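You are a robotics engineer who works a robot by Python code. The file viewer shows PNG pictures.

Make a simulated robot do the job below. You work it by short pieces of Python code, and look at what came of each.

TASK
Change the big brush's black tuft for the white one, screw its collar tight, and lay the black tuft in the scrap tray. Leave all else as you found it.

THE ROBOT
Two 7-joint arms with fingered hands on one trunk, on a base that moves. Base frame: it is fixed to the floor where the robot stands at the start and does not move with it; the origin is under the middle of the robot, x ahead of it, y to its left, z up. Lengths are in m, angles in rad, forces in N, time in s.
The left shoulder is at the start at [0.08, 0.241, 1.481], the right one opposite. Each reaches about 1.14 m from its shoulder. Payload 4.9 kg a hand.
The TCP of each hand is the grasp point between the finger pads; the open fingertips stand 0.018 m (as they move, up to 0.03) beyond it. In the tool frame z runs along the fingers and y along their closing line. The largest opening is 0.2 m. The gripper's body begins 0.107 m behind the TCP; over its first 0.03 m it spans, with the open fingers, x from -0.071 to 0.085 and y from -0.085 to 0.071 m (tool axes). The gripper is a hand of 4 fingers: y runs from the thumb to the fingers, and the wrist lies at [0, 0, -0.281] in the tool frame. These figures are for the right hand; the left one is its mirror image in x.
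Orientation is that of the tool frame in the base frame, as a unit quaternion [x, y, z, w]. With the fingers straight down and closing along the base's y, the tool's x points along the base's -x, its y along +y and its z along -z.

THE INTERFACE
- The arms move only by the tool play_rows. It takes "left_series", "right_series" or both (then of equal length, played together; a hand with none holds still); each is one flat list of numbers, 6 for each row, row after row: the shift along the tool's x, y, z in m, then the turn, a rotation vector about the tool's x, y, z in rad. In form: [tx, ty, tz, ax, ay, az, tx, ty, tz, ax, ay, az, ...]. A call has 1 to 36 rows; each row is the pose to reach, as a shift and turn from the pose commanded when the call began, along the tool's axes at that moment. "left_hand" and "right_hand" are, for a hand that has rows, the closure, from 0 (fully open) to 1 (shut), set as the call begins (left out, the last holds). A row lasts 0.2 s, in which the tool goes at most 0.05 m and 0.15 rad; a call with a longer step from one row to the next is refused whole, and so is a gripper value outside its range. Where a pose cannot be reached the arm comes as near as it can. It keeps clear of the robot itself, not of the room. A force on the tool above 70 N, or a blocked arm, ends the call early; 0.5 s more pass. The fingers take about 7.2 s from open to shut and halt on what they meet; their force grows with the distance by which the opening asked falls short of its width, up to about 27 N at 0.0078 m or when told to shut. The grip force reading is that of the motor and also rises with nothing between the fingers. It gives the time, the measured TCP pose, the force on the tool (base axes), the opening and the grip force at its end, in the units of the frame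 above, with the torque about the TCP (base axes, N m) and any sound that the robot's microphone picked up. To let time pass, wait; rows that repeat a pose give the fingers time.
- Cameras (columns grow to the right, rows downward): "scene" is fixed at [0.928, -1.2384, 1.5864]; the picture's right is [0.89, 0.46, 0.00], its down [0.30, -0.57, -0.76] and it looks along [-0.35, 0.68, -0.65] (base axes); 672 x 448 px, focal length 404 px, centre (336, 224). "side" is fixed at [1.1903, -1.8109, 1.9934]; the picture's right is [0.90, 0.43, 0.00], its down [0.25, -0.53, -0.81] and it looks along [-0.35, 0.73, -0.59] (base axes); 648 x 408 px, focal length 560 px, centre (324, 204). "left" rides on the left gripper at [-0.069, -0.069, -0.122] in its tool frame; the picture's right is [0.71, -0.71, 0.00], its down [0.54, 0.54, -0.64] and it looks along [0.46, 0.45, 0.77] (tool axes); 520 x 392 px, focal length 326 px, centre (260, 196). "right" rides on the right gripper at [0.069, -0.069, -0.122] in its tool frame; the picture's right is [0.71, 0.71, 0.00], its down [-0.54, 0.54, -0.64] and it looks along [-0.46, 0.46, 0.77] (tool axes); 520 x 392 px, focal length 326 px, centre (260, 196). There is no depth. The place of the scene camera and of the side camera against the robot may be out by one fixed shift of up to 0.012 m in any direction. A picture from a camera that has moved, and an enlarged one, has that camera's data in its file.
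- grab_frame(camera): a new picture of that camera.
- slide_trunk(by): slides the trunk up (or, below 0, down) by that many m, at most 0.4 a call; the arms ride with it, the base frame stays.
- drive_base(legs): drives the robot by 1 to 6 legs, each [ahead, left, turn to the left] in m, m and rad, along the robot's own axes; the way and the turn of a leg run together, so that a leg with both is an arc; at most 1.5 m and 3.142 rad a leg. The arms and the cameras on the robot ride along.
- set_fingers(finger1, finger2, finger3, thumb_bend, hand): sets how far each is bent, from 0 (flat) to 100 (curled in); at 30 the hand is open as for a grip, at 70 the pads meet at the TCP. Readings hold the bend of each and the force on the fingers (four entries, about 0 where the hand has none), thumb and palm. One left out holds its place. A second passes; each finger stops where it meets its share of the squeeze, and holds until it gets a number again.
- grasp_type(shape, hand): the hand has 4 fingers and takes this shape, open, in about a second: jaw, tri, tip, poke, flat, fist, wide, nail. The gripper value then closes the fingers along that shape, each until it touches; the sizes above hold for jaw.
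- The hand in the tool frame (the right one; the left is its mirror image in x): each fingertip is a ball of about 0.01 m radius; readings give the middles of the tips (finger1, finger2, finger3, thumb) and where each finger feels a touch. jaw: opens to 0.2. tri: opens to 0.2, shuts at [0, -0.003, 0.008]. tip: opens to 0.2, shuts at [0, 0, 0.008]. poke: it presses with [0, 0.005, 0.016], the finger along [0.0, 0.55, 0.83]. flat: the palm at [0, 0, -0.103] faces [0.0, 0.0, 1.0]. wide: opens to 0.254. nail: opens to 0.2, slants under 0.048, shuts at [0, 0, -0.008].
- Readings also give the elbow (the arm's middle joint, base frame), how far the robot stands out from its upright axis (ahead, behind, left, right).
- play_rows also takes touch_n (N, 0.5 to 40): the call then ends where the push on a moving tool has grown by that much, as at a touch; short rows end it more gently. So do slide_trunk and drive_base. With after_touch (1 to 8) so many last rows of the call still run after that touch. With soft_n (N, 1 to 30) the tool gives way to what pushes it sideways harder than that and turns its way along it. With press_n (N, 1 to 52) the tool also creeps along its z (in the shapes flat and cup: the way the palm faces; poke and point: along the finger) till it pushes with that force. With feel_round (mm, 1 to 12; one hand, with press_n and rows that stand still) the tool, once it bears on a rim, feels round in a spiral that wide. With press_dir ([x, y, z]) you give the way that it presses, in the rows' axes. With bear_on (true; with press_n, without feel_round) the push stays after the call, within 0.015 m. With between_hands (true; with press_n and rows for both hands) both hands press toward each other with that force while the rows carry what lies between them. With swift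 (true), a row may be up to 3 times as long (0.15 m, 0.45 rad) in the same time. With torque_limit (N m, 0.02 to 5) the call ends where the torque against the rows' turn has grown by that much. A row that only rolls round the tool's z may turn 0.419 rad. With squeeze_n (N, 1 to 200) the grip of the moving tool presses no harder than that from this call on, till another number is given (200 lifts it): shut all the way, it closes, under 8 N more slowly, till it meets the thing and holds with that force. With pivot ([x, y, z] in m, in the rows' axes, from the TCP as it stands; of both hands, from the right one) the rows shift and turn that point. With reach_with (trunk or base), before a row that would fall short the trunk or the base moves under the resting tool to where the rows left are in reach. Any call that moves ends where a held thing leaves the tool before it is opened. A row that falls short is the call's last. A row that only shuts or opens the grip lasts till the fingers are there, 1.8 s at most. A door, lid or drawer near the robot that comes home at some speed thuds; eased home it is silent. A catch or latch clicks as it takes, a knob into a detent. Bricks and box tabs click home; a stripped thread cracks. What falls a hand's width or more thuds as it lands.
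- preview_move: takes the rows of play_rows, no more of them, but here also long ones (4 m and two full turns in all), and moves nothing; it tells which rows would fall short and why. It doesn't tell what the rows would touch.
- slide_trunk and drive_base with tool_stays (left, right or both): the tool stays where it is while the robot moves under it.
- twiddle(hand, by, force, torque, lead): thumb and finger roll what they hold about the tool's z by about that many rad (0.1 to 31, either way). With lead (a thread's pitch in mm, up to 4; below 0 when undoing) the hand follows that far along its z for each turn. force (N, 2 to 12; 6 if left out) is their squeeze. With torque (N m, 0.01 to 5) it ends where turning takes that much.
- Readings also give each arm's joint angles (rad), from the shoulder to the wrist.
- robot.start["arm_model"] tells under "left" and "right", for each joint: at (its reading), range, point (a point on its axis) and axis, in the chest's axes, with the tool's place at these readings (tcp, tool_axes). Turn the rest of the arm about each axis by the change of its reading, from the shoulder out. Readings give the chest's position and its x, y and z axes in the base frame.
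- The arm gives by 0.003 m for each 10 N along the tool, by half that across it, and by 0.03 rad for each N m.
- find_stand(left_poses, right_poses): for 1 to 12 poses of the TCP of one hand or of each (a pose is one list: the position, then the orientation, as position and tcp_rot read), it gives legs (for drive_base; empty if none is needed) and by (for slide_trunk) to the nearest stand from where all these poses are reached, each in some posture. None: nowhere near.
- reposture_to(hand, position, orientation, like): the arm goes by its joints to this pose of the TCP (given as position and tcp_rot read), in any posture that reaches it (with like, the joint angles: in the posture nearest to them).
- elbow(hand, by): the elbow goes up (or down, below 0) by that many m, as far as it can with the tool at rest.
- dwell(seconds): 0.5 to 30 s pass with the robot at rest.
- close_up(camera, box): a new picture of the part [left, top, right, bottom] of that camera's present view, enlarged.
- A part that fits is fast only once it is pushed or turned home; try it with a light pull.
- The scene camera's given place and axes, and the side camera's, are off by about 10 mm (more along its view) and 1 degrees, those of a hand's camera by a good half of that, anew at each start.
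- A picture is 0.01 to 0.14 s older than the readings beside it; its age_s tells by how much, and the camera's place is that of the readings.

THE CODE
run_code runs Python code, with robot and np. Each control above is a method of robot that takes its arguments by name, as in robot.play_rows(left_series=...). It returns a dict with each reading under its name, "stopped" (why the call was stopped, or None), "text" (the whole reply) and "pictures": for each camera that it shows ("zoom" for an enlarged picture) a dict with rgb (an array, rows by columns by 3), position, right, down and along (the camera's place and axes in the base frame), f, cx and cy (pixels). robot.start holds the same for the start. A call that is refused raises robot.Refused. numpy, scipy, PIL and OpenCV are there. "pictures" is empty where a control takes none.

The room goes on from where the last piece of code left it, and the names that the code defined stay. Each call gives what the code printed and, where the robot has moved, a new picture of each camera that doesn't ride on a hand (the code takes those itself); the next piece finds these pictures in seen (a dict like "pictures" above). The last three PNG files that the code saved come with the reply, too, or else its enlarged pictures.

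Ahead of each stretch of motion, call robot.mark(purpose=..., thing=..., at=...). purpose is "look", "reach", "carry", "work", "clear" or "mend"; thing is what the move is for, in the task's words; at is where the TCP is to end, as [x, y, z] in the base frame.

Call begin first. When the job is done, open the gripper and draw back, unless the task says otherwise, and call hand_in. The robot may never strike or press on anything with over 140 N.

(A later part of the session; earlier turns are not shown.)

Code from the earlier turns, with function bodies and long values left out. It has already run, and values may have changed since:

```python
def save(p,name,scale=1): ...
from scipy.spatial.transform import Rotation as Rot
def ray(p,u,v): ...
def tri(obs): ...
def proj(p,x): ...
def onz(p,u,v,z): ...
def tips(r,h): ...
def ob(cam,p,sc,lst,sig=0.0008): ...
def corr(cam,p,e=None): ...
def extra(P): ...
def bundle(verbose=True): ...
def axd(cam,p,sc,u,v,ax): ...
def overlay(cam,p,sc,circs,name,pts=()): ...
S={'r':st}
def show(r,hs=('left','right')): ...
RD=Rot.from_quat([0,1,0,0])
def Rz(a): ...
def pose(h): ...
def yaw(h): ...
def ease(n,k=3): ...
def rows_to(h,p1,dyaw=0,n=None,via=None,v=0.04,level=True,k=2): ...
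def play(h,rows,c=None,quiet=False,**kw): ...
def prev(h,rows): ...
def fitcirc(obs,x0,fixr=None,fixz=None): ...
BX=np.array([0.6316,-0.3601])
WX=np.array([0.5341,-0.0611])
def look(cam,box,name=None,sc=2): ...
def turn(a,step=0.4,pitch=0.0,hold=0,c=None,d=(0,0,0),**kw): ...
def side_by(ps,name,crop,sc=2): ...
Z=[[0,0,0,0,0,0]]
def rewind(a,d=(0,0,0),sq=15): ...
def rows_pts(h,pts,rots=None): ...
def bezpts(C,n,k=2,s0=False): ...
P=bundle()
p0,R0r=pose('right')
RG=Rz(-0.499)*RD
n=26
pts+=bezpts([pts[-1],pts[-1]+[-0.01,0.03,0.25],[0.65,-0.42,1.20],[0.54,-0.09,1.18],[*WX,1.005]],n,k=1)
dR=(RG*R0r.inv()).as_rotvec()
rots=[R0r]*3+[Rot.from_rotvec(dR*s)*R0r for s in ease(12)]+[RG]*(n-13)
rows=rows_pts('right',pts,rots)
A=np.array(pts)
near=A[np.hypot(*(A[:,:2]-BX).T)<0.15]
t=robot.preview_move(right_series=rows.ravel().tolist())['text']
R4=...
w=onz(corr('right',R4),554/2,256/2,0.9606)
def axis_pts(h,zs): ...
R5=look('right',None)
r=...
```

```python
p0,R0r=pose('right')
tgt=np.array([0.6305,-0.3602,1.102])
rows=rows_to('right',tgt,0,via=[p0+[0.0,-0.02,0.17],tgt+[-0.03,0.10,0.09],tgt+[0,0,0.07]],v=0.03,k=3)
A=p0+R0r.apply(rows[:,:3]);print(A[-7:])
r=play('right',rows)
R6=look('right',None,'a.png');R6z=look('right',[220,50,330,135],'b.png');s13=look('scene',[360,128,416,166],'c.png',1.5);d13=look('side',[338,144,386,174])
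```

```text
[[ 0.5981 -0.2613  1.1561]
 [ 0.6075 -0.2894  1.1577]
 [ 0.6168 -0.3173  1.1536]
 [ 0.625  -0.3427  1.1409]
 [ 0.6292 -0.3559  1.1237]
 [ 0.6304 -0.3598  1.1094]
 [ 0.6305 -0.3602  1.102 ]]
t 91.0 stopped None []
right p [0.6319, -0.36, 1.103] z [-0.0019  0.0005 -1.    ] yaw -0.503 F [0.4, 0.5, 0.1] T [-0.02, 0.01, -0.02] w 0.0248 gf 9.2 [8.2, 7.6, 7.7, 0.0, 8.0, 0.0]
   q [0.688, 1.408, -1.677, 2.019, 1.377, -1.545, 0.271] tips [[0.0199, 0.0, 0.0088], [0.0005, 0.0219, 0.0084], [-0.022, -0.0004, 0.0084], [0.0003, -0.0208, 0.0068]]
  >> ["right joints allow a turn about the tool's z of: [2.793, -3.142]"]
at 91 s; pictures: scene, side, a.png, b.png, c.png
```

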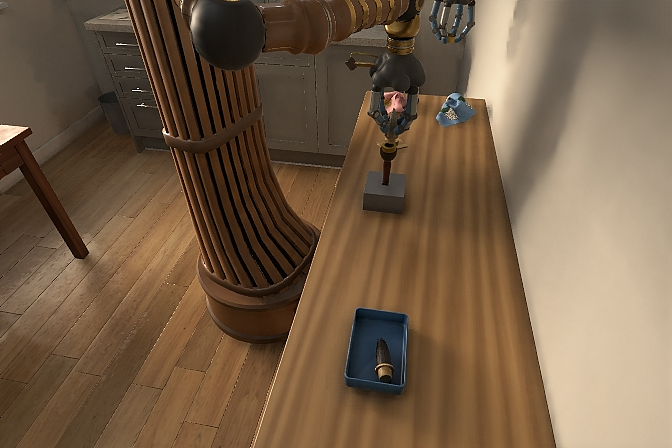

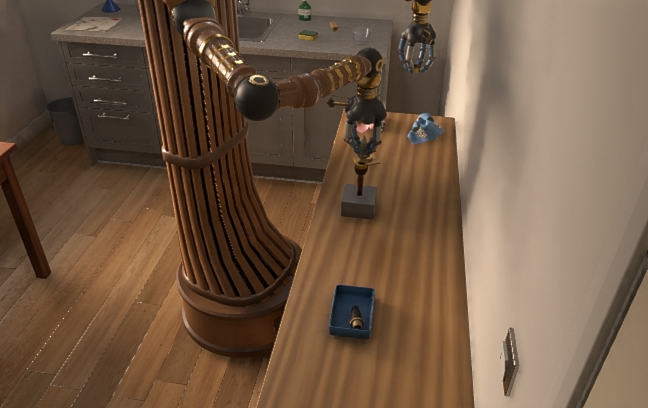

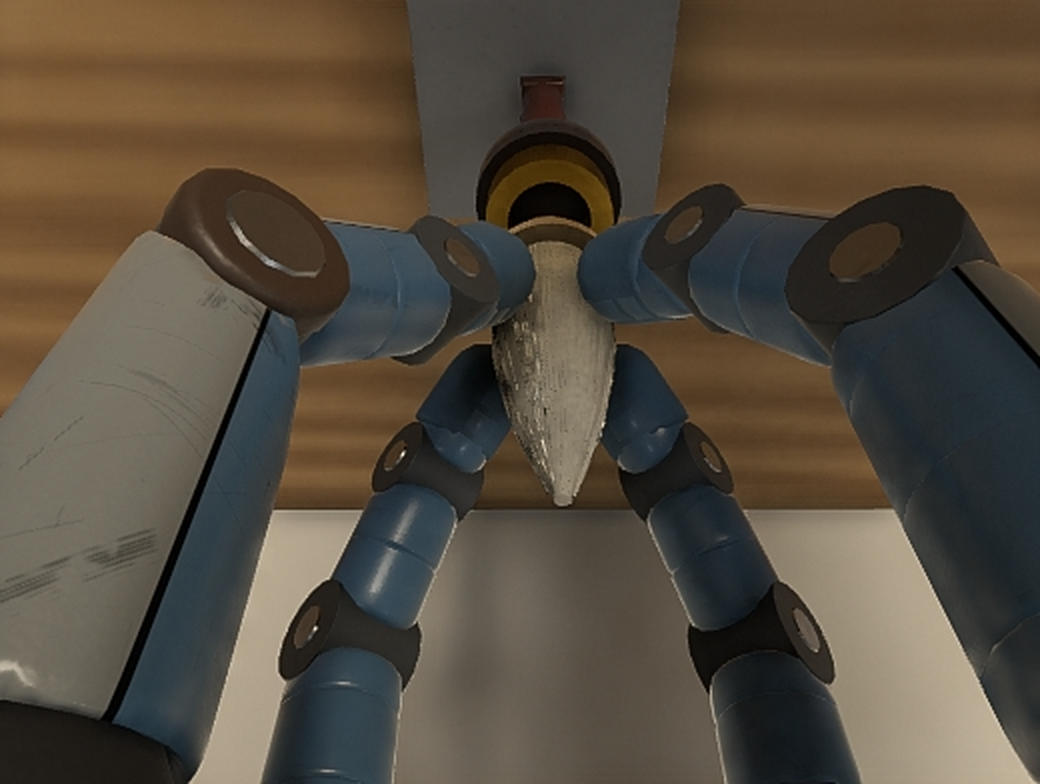

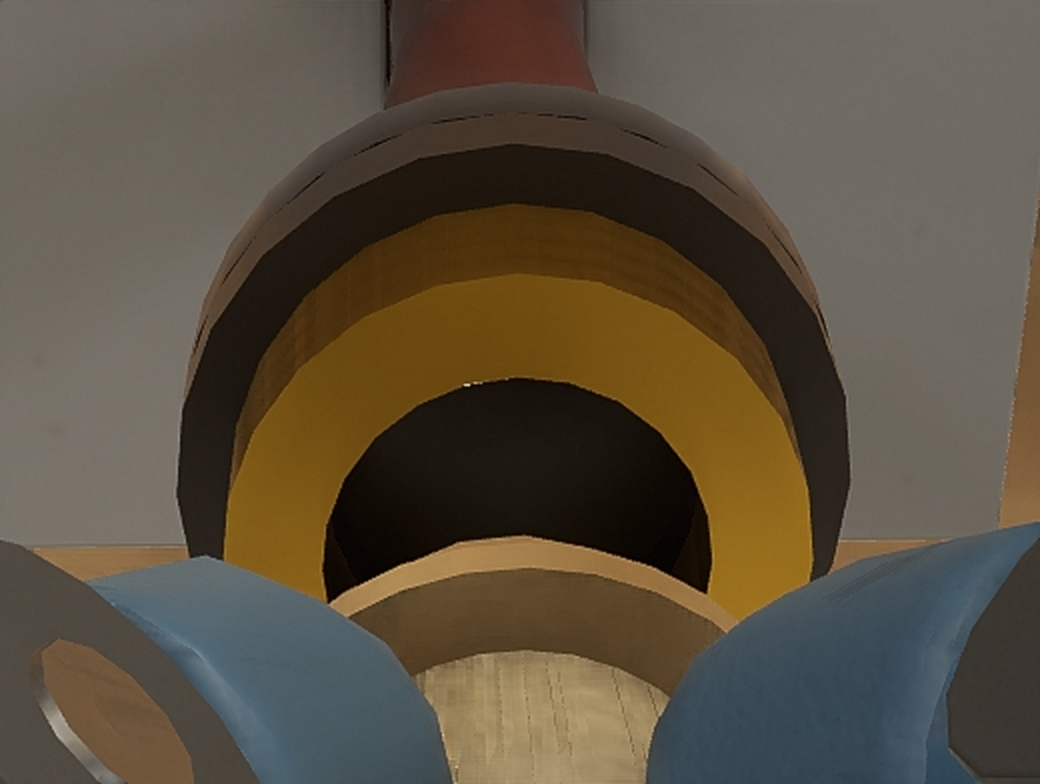

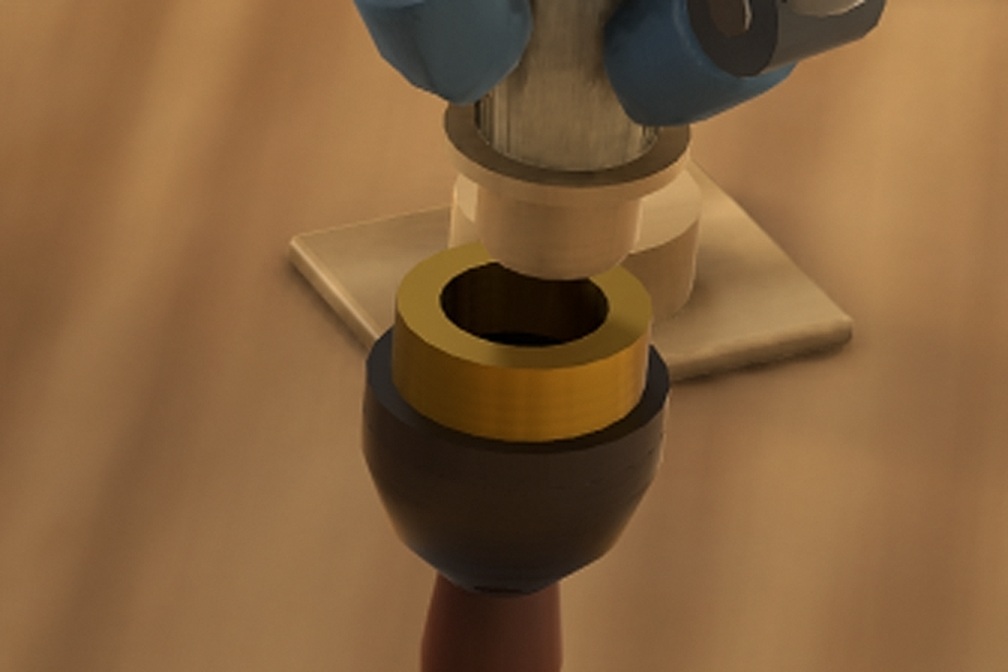

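```python
neck,e=fitcirc([('right',R6z,2,[(224,550),(230,490),(254,426),(299,368),(356,319),(427,288),(507,273),(586,281),(663,306),(727,351),(776,408),(804,472),(813,545)]),
 ('scene',s13,1.5,[(397,302),(652,308),(524,368),(440,349),(610,353),(470,246)])],[0.63,-0.36,1.043,0.019]);print(neck,e)
hole,e=fitcirc([('right',R6z,2,[(323,570),(342,484),(410,411),(513,378),(615,399),(690,470),(712,560)]),('scene',s13,1.5,[(440,302),(608,306),(524,347)])],[0.63,-0.36,1.043,0.0125]);print(hole,e)
fl,e=fitcirc([('right',R6z,2,[(349,616),(398,590),(460,572),(526,567),(592,574),(656,594),(712,625)]),('scene',s13,1.5,[(444,122),(690,133),(567,187),(490,171),(650,174)])],[0.63,-0.36,1.07,0.018]);print(fl,e)
tip,e=tri([(corr('right',R6),563/2,501/2)]+[(corr('right',R6),563/2+1e-3,501/2)]) if False else (onz(corr('right',R6),563/2,501/2,fl[2]+0.0724),0);print(tip)
overlay('scene',s13,1.5,[(neck[:2],neck[2],neck[3]),(fl[:2],fl[2],fl[3]),(fl[:2],fl[2]-0.018,0.012)],'a.png')
overlay('right',R6z,2,[(neck[:2],neck[2],neck[3]),(fl[:2],fl[2],fl[3])],'b.png')
s14=look('scene',[345,100,435,160]);overlay('scene',s14,1.5,[(fl[:2],fl[2],fl[3])],'c.png',[[*fl[:2],fl[2]+0.0724]])
```

```text
[ 0.6313 -0.3607  1.0425  0.0184] [ 0.25  0.26  0.2  -0.04 -0.01 -0.18 -0.19 -0.31 -0.14 -0.06  0.19  0.34  0.45  0.33  0.13 -0.2   0.27 -0.63 -0.65]
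[ 0.6315 -0.3606  1.0424  0.0122] [ 0.19 -0.02 -0.27 -0.3  -0.15  0.05  0.25  0.4  -0.27  0.11]
[ 0.6351 -0.3605  1.0723  0.0173] [-0.31 -0.19 -0.13 -0.13 -0.09 -0.03  0.05  0.49  0.15  0.02  0.44 -0.26]
[ 0.637  -0.3587  1.1447]
at 91 s; pictures: a.png, b.png, c.png
```

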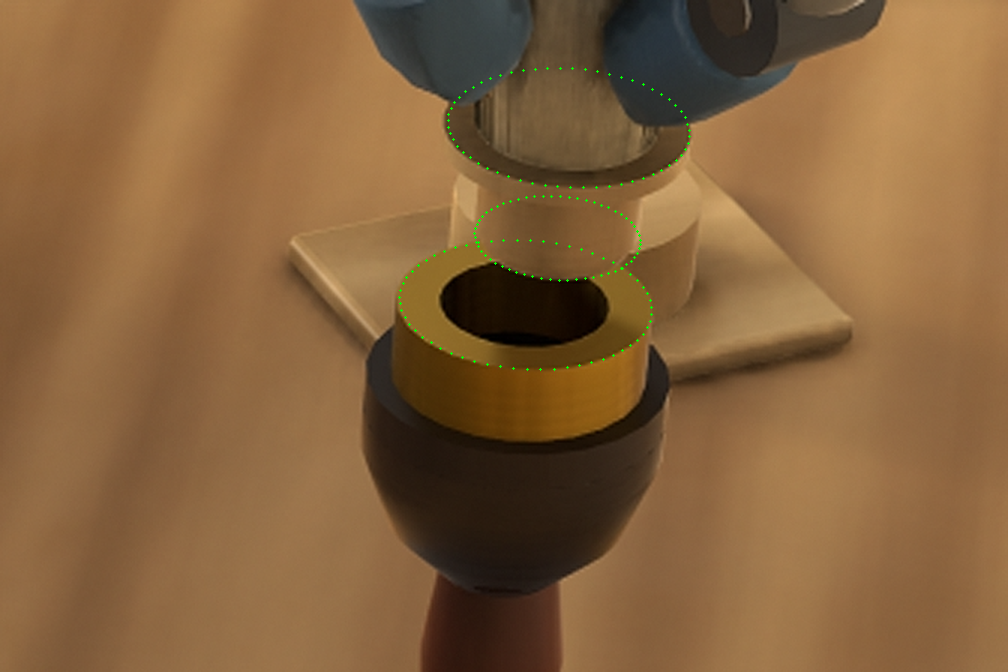

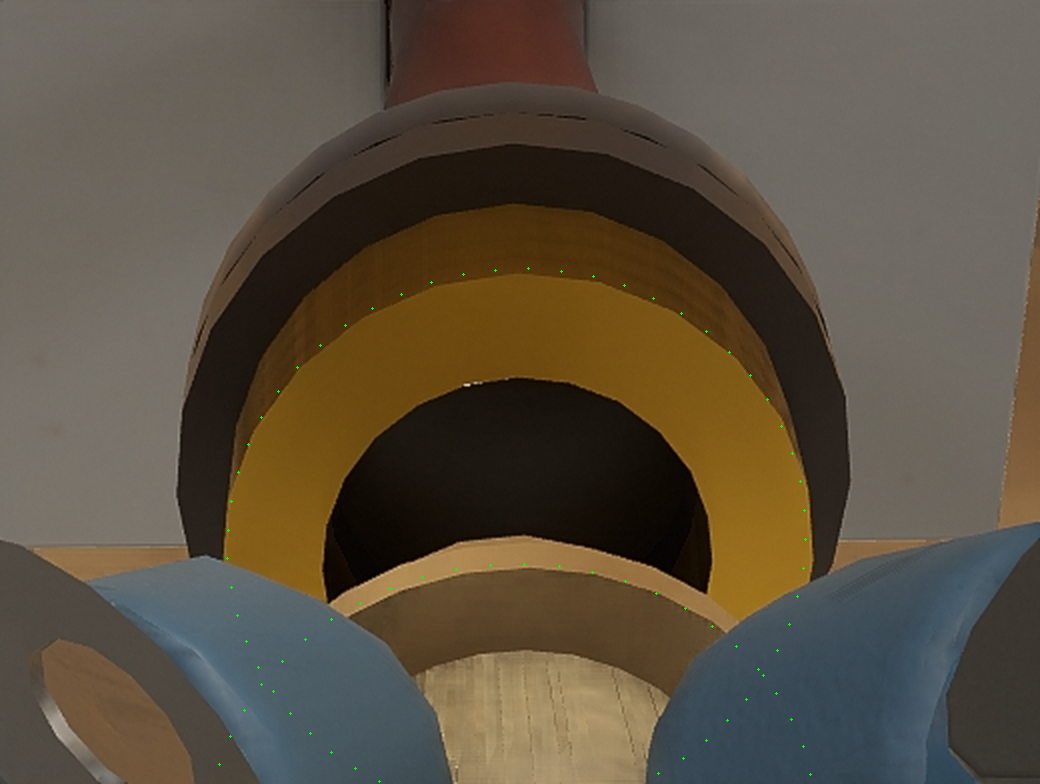

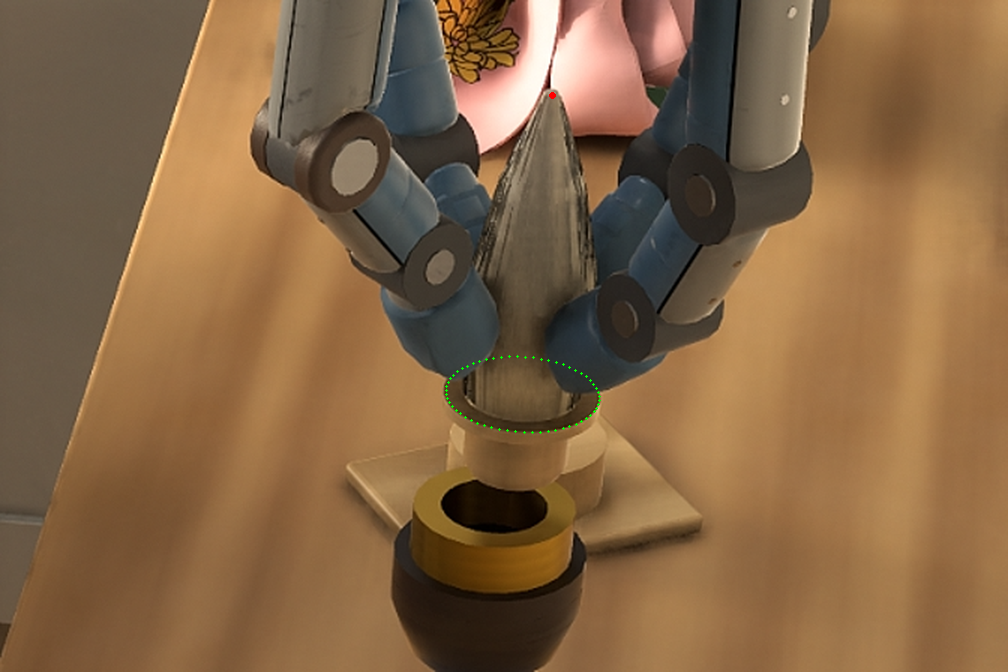

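```python
def shift(h,d,n,hold=0,c=None,**kw):
    dt=pose(h)[1].inv().apply(d)
    rows=[[*(dt*s),0,0,0] for s in np.arange(1,n+1)/n]
    return play(h,rows+[rows[-1]]*hold,c,**kw)
r=shift('right',[-0.0036,-0.0001,-0.009],3)
R7z=look('right',[220,50,330,135],'b.png');s15=look('scene',[360,128,416,166],'c.png',1.5)
```

```text
t 92.9 stopped None []
right p [0.6278, -0.3605, 1.0941] z [-0.0019  0.0005 -1.    ] yaw -0.503 F [-0.1, 0.5, 0.6] T [-0.01, -0.01, 0.01] w 0.0248 gf 9.0 [8.2, 7.5, 7.9, 0.0, 7.9, 0.0]
   q [0.693, 1.396, -1.691, 2.03, 1.36, -1.539, 0.278] tips [[0.0199, 0.0, 0.0088], [0.0005, 0.0219, 0.0084], [-0.022, -0.0004, 0.0084], [0.0003, -0.0208, 0.0068]]
  >> ["right joints allow a turn about the tool's z of: [2.793, -3.316]"]
at 93 s; pictures: scene, side, b.png, c.png
```

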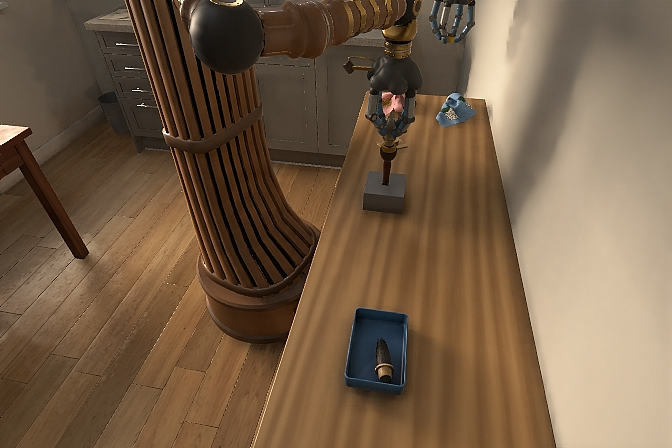

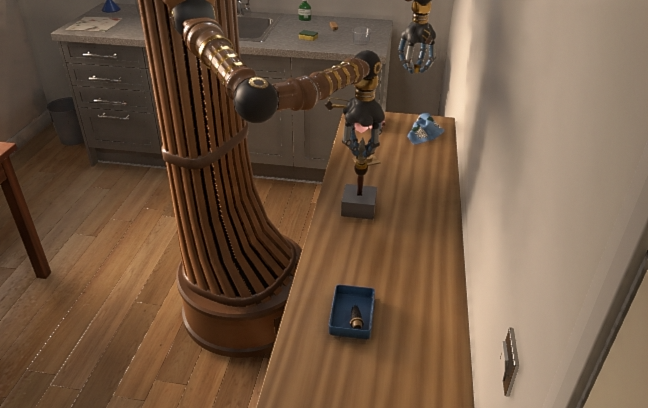

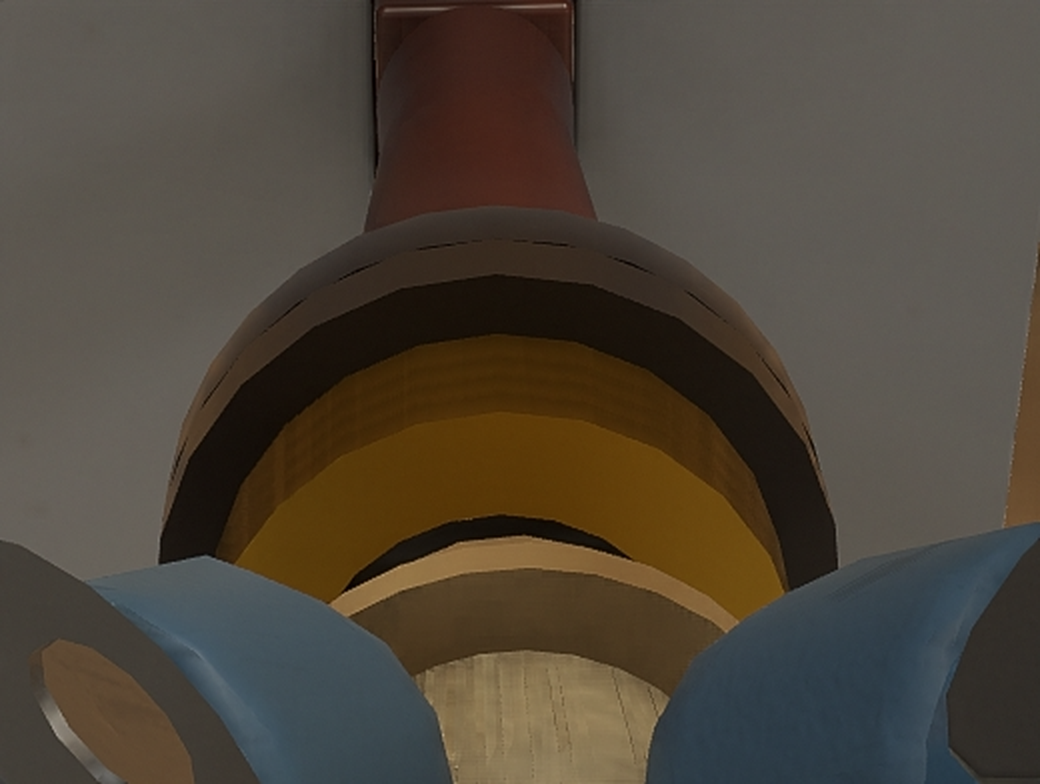

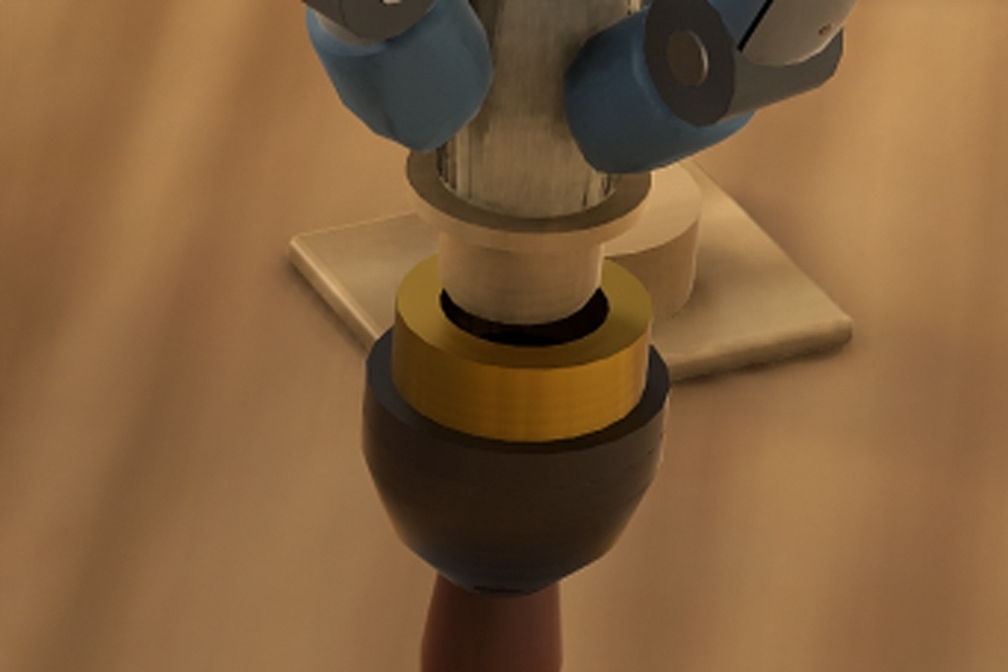

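```python
npts=[(241,568),(276,513),(335,462),(413,427),(496,411),(578,420),(657,448),(724,496),(772,558)]
fpts=[(349,616),(398,590),(460,572),(526,567),(592,574),(656,594),(712,625)]
neck,e=fitcirc([('right',R7z,2,npts)],[0.63,-0.36,1.043,0.019],fixr=0.0187,fixz=1.0425);print(neck,e)
fl,e=fitcirc([('right',R7z,2,fpts)],[0.63,-0.36,1.07,0.018],fixr=0.0177,fixz=1.0635);print(fl,e)
bw,e=fitcirc([('right',R7z,2,[(160,550),(191,462),(245,386),(319,325),(409,288),(499,274),(596,289),(684,329),(758,391),(809,467),(836,555)])],[0.63,-0.36,1.03,0.023],fixz=1.0305);print(bw,e)
print('hand cam',neck[:2]-fl[:2],bw[:2]-fl[:2])
n2,e=fitcirc([('scene',s15,1.5,[(397,302),(652,308),(524,368),(440,349),(610,353)])],[0.63,-0.36,1.043,0.019],fixz=1.0425)
f2,e=fitcirc([('scene',s15,1.5,[(405,168),(652,179),(529,233),(452,217),(612,220)])],[0.63,-0.36,1.043,0.019],fixz=1.0635)
print('scene',n2,f2,n2[:2]-f2[:2])
```

```text
[ 0.6317 -0.3609  1.043   0.019 ] [-0.21  0.02  0.09  0.03  0.12 -0.03 -0.03 -0.05 -0.06]
[ 0.6305 -0.361   1.07    0.018 ] [-0.11  0.03  0.07  0.04  0.01 -0.02 -0.05]
[ 0.6317 -0.3613  1.03    0.0222] [ 0.03 -0.09 -0.08  0.06  0.06  0.18  0.02 -0.13 -0.15 -0.05  0.16]
hand cam [0.0012 0.0001] [ 0.0012 -0.0003]
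scene [ 0.6309 -0.3604  1.0428  0.0187] [ 0.6295 -0.36    1.043   0.0178] [ 0.0014 -0.0005]
at 93 s; pictures: none, as the robot has not moved
```

```python
p0,_=pose('right')
r=play('right',rows_pts('right',[p0+[0.0011,-0.0001,-z] for z in (0.001,0.0025,0.004,0.006,0.009,0.012,0.015,0.0175,0.0195)]),touch_n=3)
R7z=look('right',None,'b.png');s15=look('scene',[360,128,416,166],'c.png',1.5)
```

```text
t 95.4 stopped stopped in row 9 (right hand): the force on the tool changed by as much as was asked; the commanded pose now lies on the row's line, as far along as the tool got []
right p [0.6294, -0.3597, 1.0758] z [-0.0019  0.0005 -1.    ] yaw -0.503 F [0.3, -0.3, 0.5] T [0.04, 0.0, -0.03] w 0.0248 gf 8.8 [8.5, 7.8, 7.9, 0.0, 8.0, 0.1]
   q [0.693, 1.374, -1.716, 2.014, 1.33, -1.525, 0.269] tips [[0.0199, 0.0, 0.0088], [0.0005, 0.0219, 0.0084], [-0.022, -0.0004, 0.0084], [0.0003, -0.0208, 0.0068]]
  >> ["right joints allow a turn about the tool's z of: [2.967, -3.316]", "stopped in row 9 (right hand): the force on the tool changed by as much as was asked; the commanded pose now lies on the row's line, as far along as the tool got"]
at 95 s; pictures: scene, side, b.png, c.png
```

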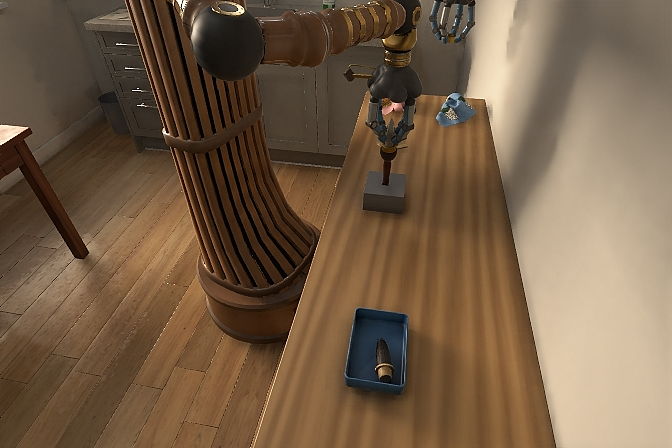

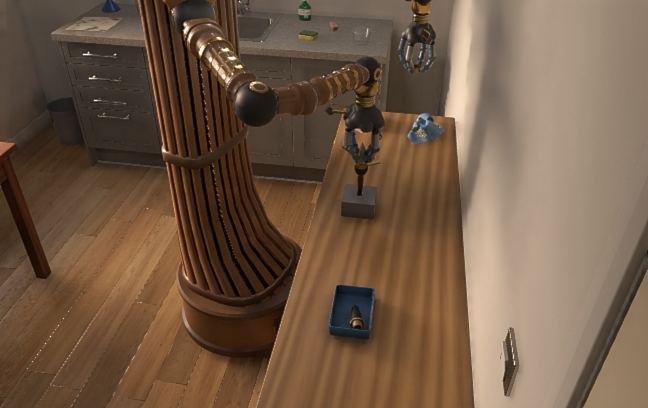

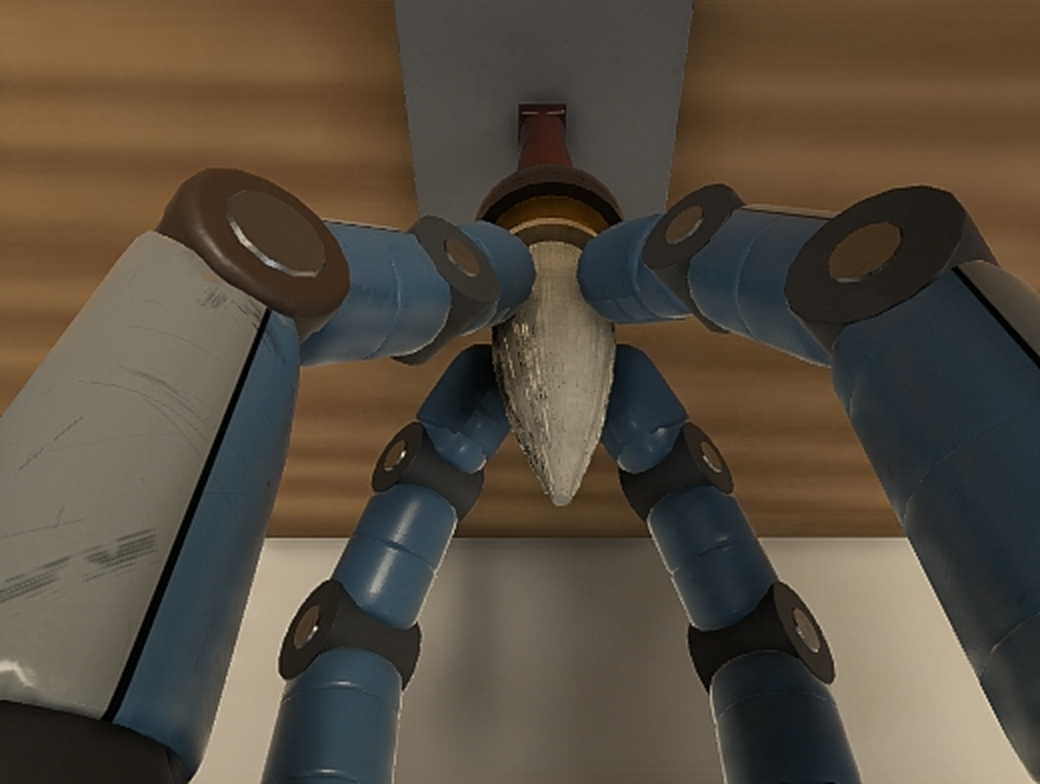

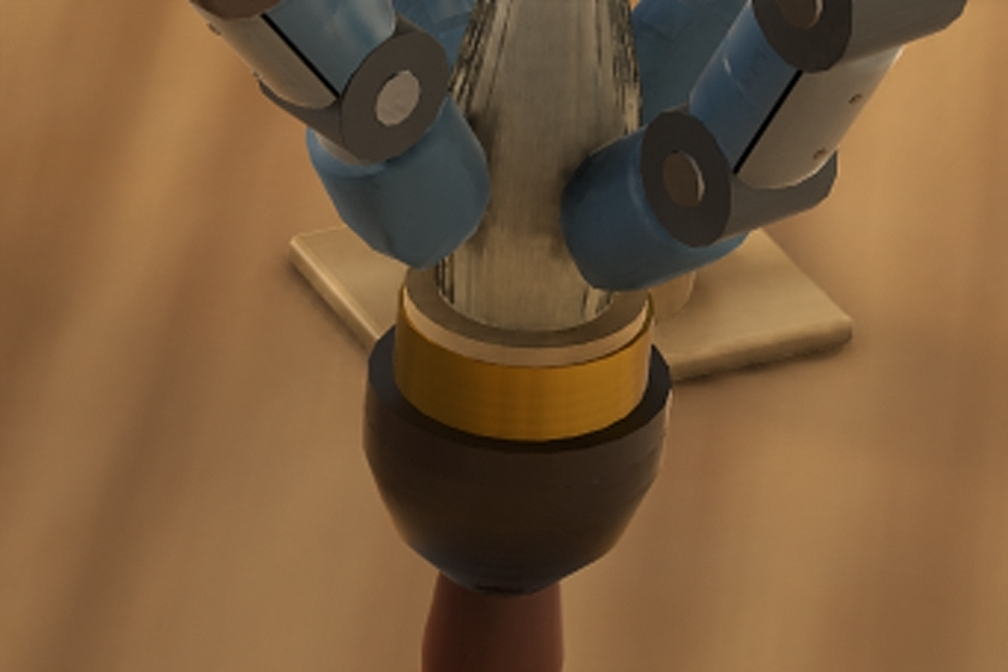

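```python
robot.mark(purpose='clear',thing="the white tuft",at=[0.50,-0.72,1.20])
r=play('right',Z,0.77,quiet=True)
p0,R0r=pose('right')
pts=[p0+[0,0,z] for z in (0.008,0.024,0.045,0.068)]
n=20
pts+=bezpts([pts[-1],pts[-1]+[0,0,0.05],[0.58,-0.5,1.20],[0.50,-0.72,1.20]],n,k=1)
rots=[R0r]*5+[Rz(0.5*s)*R0r for s in ease(n-1)]
rrows=rows_pts('right',pts,rots)
lrows=rows_to('left',[0.6310,-0.3602,1.15],0,n=24,via=[[0.63,-0.3,1.19]],k=4)
print(np.linalg.norm(np.diff(lrows[:,:3],axis=0),axis=1).max())
pl,Rl=pose('left');print(np.linalg.norm(pl+Rl.apply(lrows[:,:3])-np.array(pts),axis=1).min())
t=robot.preview_move(left_series=lrows.ravel().tolist(),right_series=rrows.ravel().tolist())['text'];print(t)
if t.startswith('every row'):
    robot.mark(purpose='carry',thing="the collar, over the white tuft (the right hand draws back)",at=[*BX,1.053])
    r=robot.play_rows(left_series=lrows.ravel().tolist(),right_series=rrows.ravel().tolist(),right_hand=0.1);S['r']=r;show(r)
    L8=look('left',None,'a.png');R8=look('right',None,'b.png');s16=look('scene',[335,90,455,170],'c.png',1.5)
```

```text
>> ["right joints allow a turn about the tool's z of: [2.967, -3.316]"]
0.030699491415310427
0.3647153419001975
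every row is in reach
left fingertips at the last pose, as now bent (base frame): [[0.659, -0.365, 1.142], [0.633, -0.332, 1.142], [0.601, -0.358, 1.142], [0.626, -0.39, 1.142]]
right fingertips at the last pose, as now bent (base frame): [[0.467, -0.72, 1.191], [0.5, -0.687, 1.192], [0.533, -0.72, 1.192], [0.5, -0.752, 1.192]]
t 103.2 stopped None []
left p [0.6292, -0.3613, 1.1493] z [ 0.0041  0.0018 -1.    ] yaw -0.122 F [0.2, 0.9, -1.5] T [-0.01, -0.02, -0.03] w 0.0462 gf 15.0 [13.2, 11.1, 12.8, 0.0, 13.2, 0.0]
   q [0.264, 1.339, -1.473, 1.808, 1.356, -1.716, 2.971] tips [[-0.0299, -0.0013, 0.0073], [-0.0002, 0.0295, 0.0062], [0.0296, -0.001, 0.0066], [0.0005, -0.0303, 0.0074]]
right p [0.4997, -0.7193, 1.2001] z [-0.004 -0.002 -1.   ] yaw -0.002 F [0.0, -0.1, 0.3] T [-0.01, 0.03, 0.0] w 0.1806 gf 0.2 [0.0, 0.0, 0.0, 0.0, 0.0, 0.0]
   q [1.597, 1.508, -1.525, 2.309, 1.553, -1.651, -0.866] tips [[0.1009, 0.0001, 0.009], [0.0004, 0.1006, 0.0097], [-0.1, -0.0007, 0.0091], [0.0003, -0.1, 0.0081]]
at 103 s; pictures: scene, side, a.png, b.png, c.png
```

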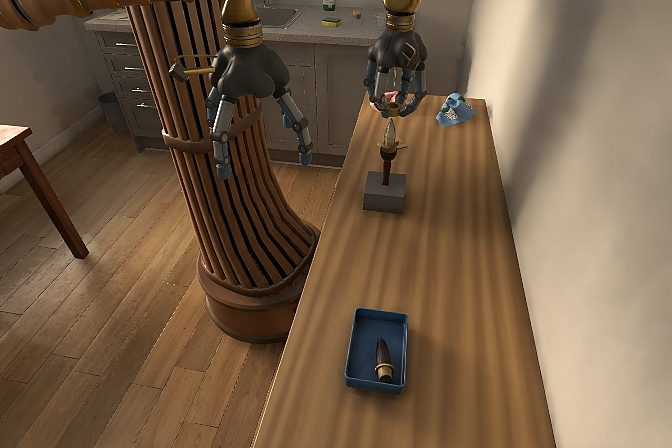

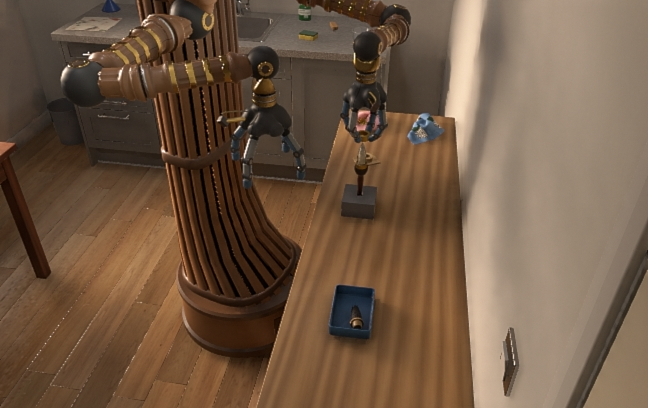

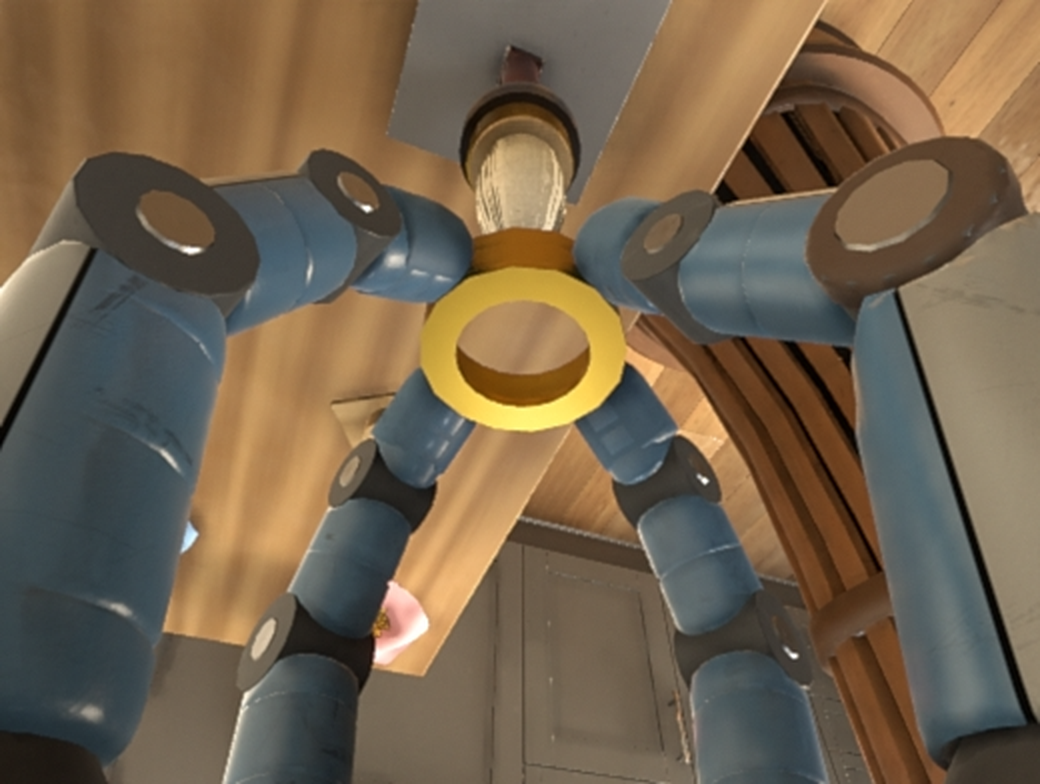

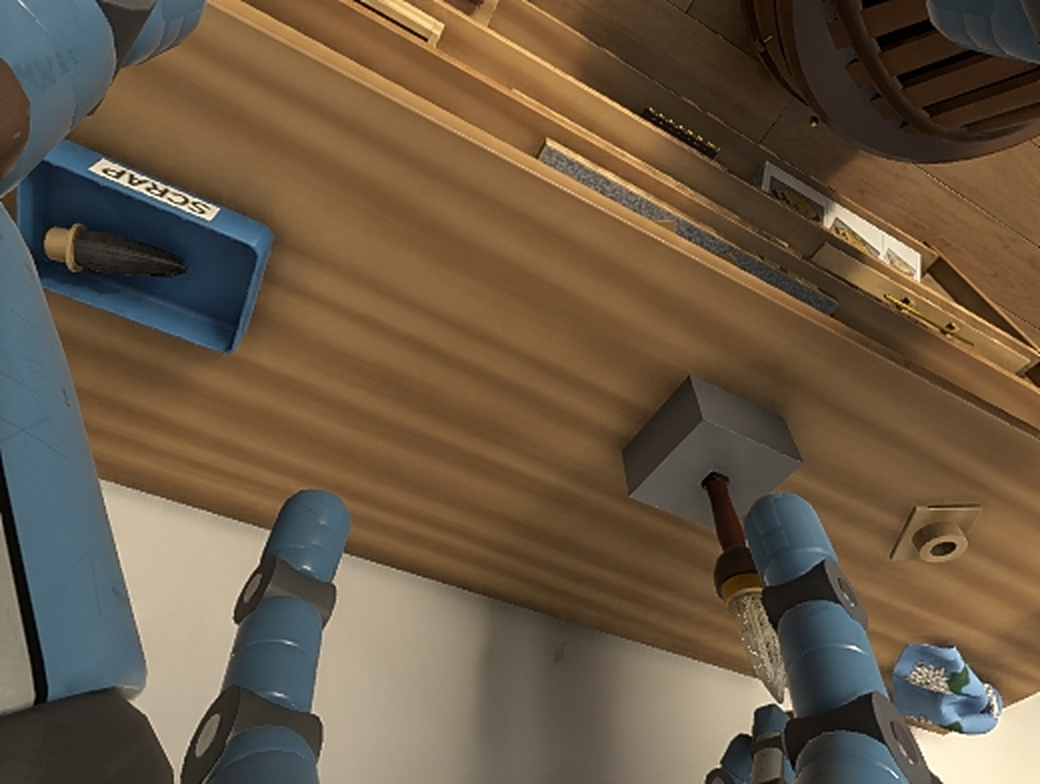

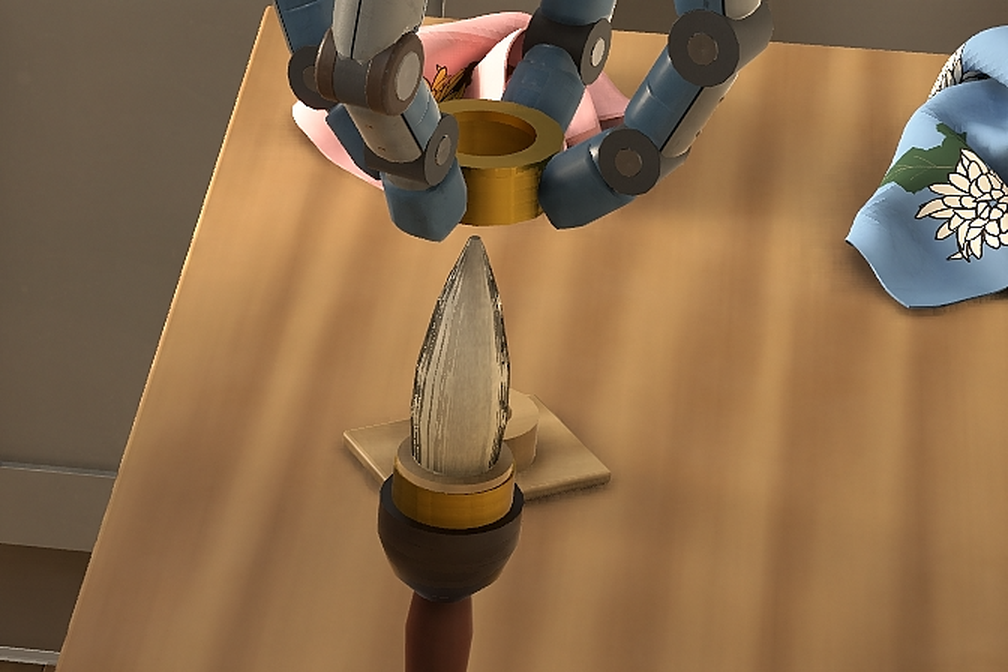

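```python
L8a=look('left',[205,30,315,113],'a.png');L8b=look('left',[190,112,330,218],'b.png')
```

```text
at 103 s; pictures: a.png, b.png
```

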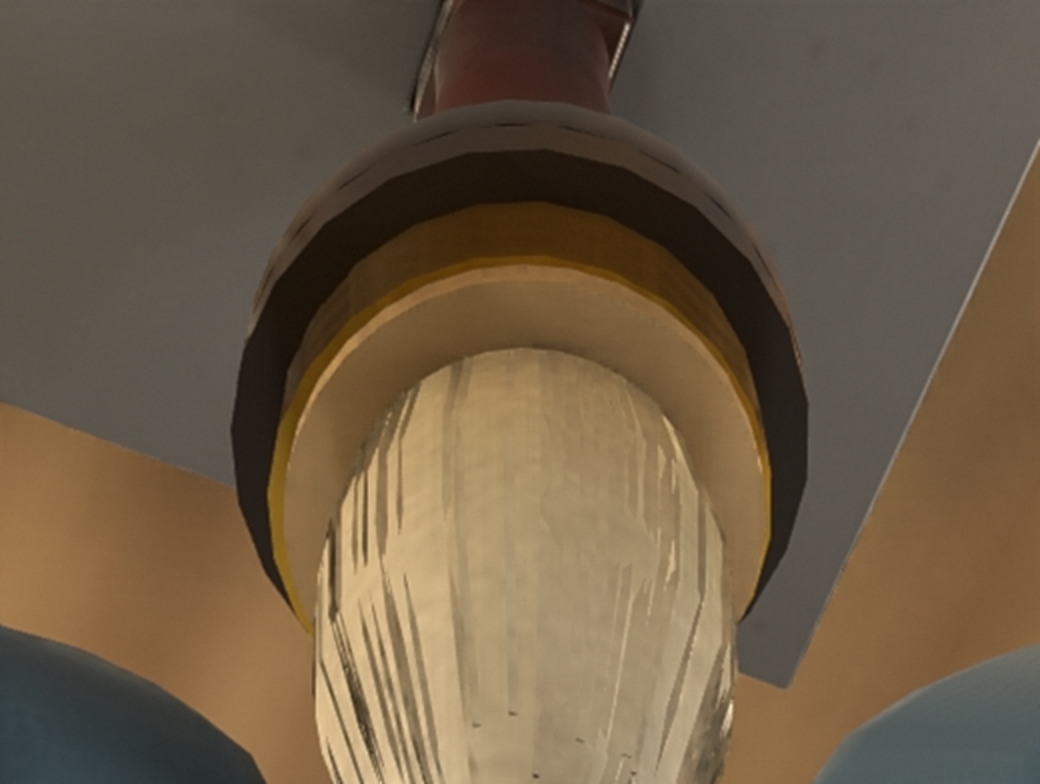

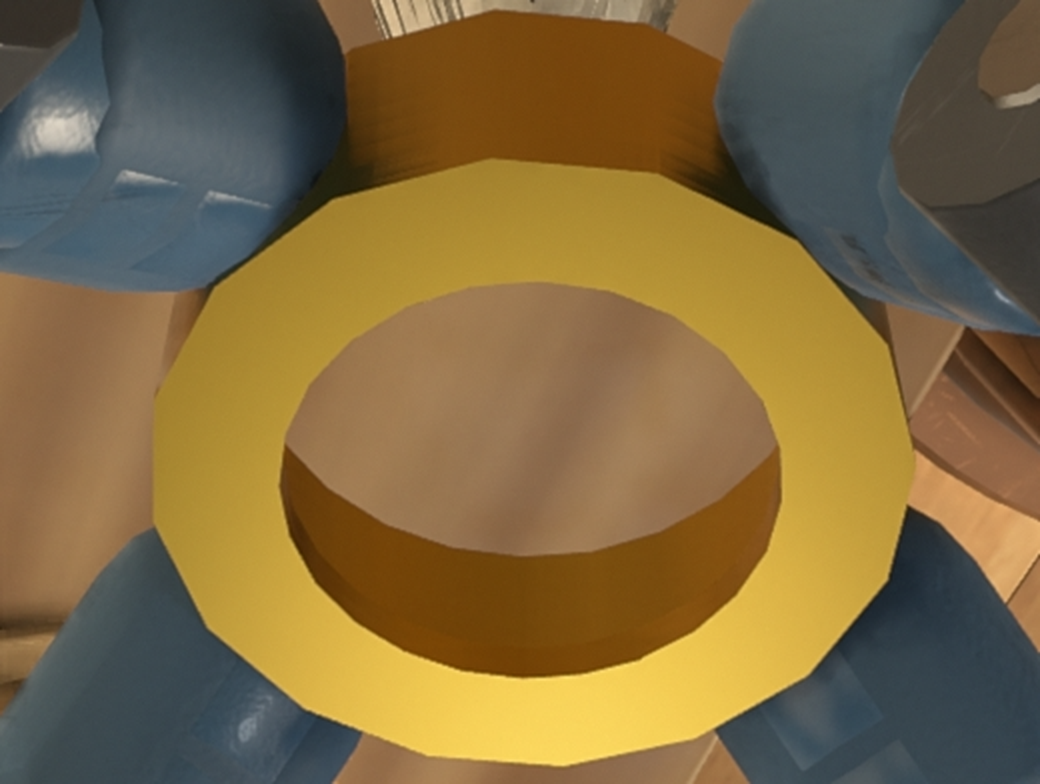

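```python
cpts=[(494,158),(657,173),(796,239),(888,345),(916,465),(888,581),(808,676),(695,738),(562,767),(430,756),(305,710),(207,629),(153,526),(155,403),(214,285),(331,200)]
col,e=fitcirc([('left',L8b,2,cpts)],[0.63,-0.36,1.15,0.0235],fixr=0.0235);print(col,e)
pl,Rl=pose('left');CT=Rl.inv().apply(col[:3]-pl);print('collar in tool',CT)
bw,e=fitcirc([('left',L8a,2,[(231,430),(245,343),(278,272),(331,214),(397,174),(468,152),(546,149),(622,166),(689,201),(746,255),(787,323),(809,400),(807,483),(238,510)])],[0.63,-0.36,1.03,0.023],fixz=1.0305);print(bw,e)
print(bw[:2]-col[:2])
print(tri([(corr('scene',s16),475/1.5,238/1.5),(corr('right',R8),780/2,700/2)]))
c2,e=fitcirc([('left',L8b,2,cpts),('scene',s16,1.5,[(563,137),(495,99),(495,168),(540,109)])],[0.63,-0.36,1.15,0.0235]);print(c2,e)
```

```text
[ 0.6298 -0.3625  1.151   0.0235] [-0.1  -0.08 -0.01  0.03 -0.01  0.14  0.08 -0.1  -0.04 -0.15  0.    0.08  0.11 -0.09  0.12 -0.01]
collar in tool [-0.0008 -0.0011 -0.0017]
[ 0.6308 -0.3619  1.03    0.0226] [-0.15 -0.04  0.14  0.11 -0.01 -0.04 -0.06 -0.03  0.01 -0.01 -0.02  0.05  0.    0.04]
[0.0009 0.0005]
(array([ 0.631 , -0.3619,  1.1178]), [0.0006, 0.0006])
[ 0.6303 -0.3631  1.1519  0.0233] [-0.1  -0.07  0.02  0.07  0.04  0.19  0.14 -0.04  0.01 -0.11  0.02  0.09  0.11 -0.1   0.1  -0.02  0.03 -0.74 -0.22  0.58]
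at 103 s; pictures: none, as the robot has not moved
```

```python
p0,_=pose('left')
r=play('left',rows_pts('left',[p0+[0.0009,0.0006,-z] for z in (0.006,0.018,0.032,0.044,0.054,0.062,0.068)]))
L9=look('left',None,'a.png');L9a=look('left',[190,60,330,166],'b.png');s17=look('scene',[345,115,435,175],'c.png',1.5)
```

```text
t 105.0 stopped None []
left p [0.6301, -0.36, 1.0814] z [ 0.0042  0.0037 -1.    ] yaw -0.122 F [-0.2, 0.4, -1.1] T [-0.03, 0.01, 0.02] w 0.0451 gf 15.6 [12.8, 11.2, 12.3, 0.0, 13.0, 0.0]
   q [0.272, 1.271, -1.562, 1.777, 1.271, -1.637, 2.946] tips [[-0.0299, -0.0013, 0.0073], [-0.0002, 0.0295, 0.0062], [0.0296, -0.001, 0.0066], [0.0005, -0.0303, 0.0074]]
  >> ["left joints allow a turn about the tool's z of: [5.934, -0.175]"]
at 105 s; pictures: scene, side, a.png, b.png, c.png
```

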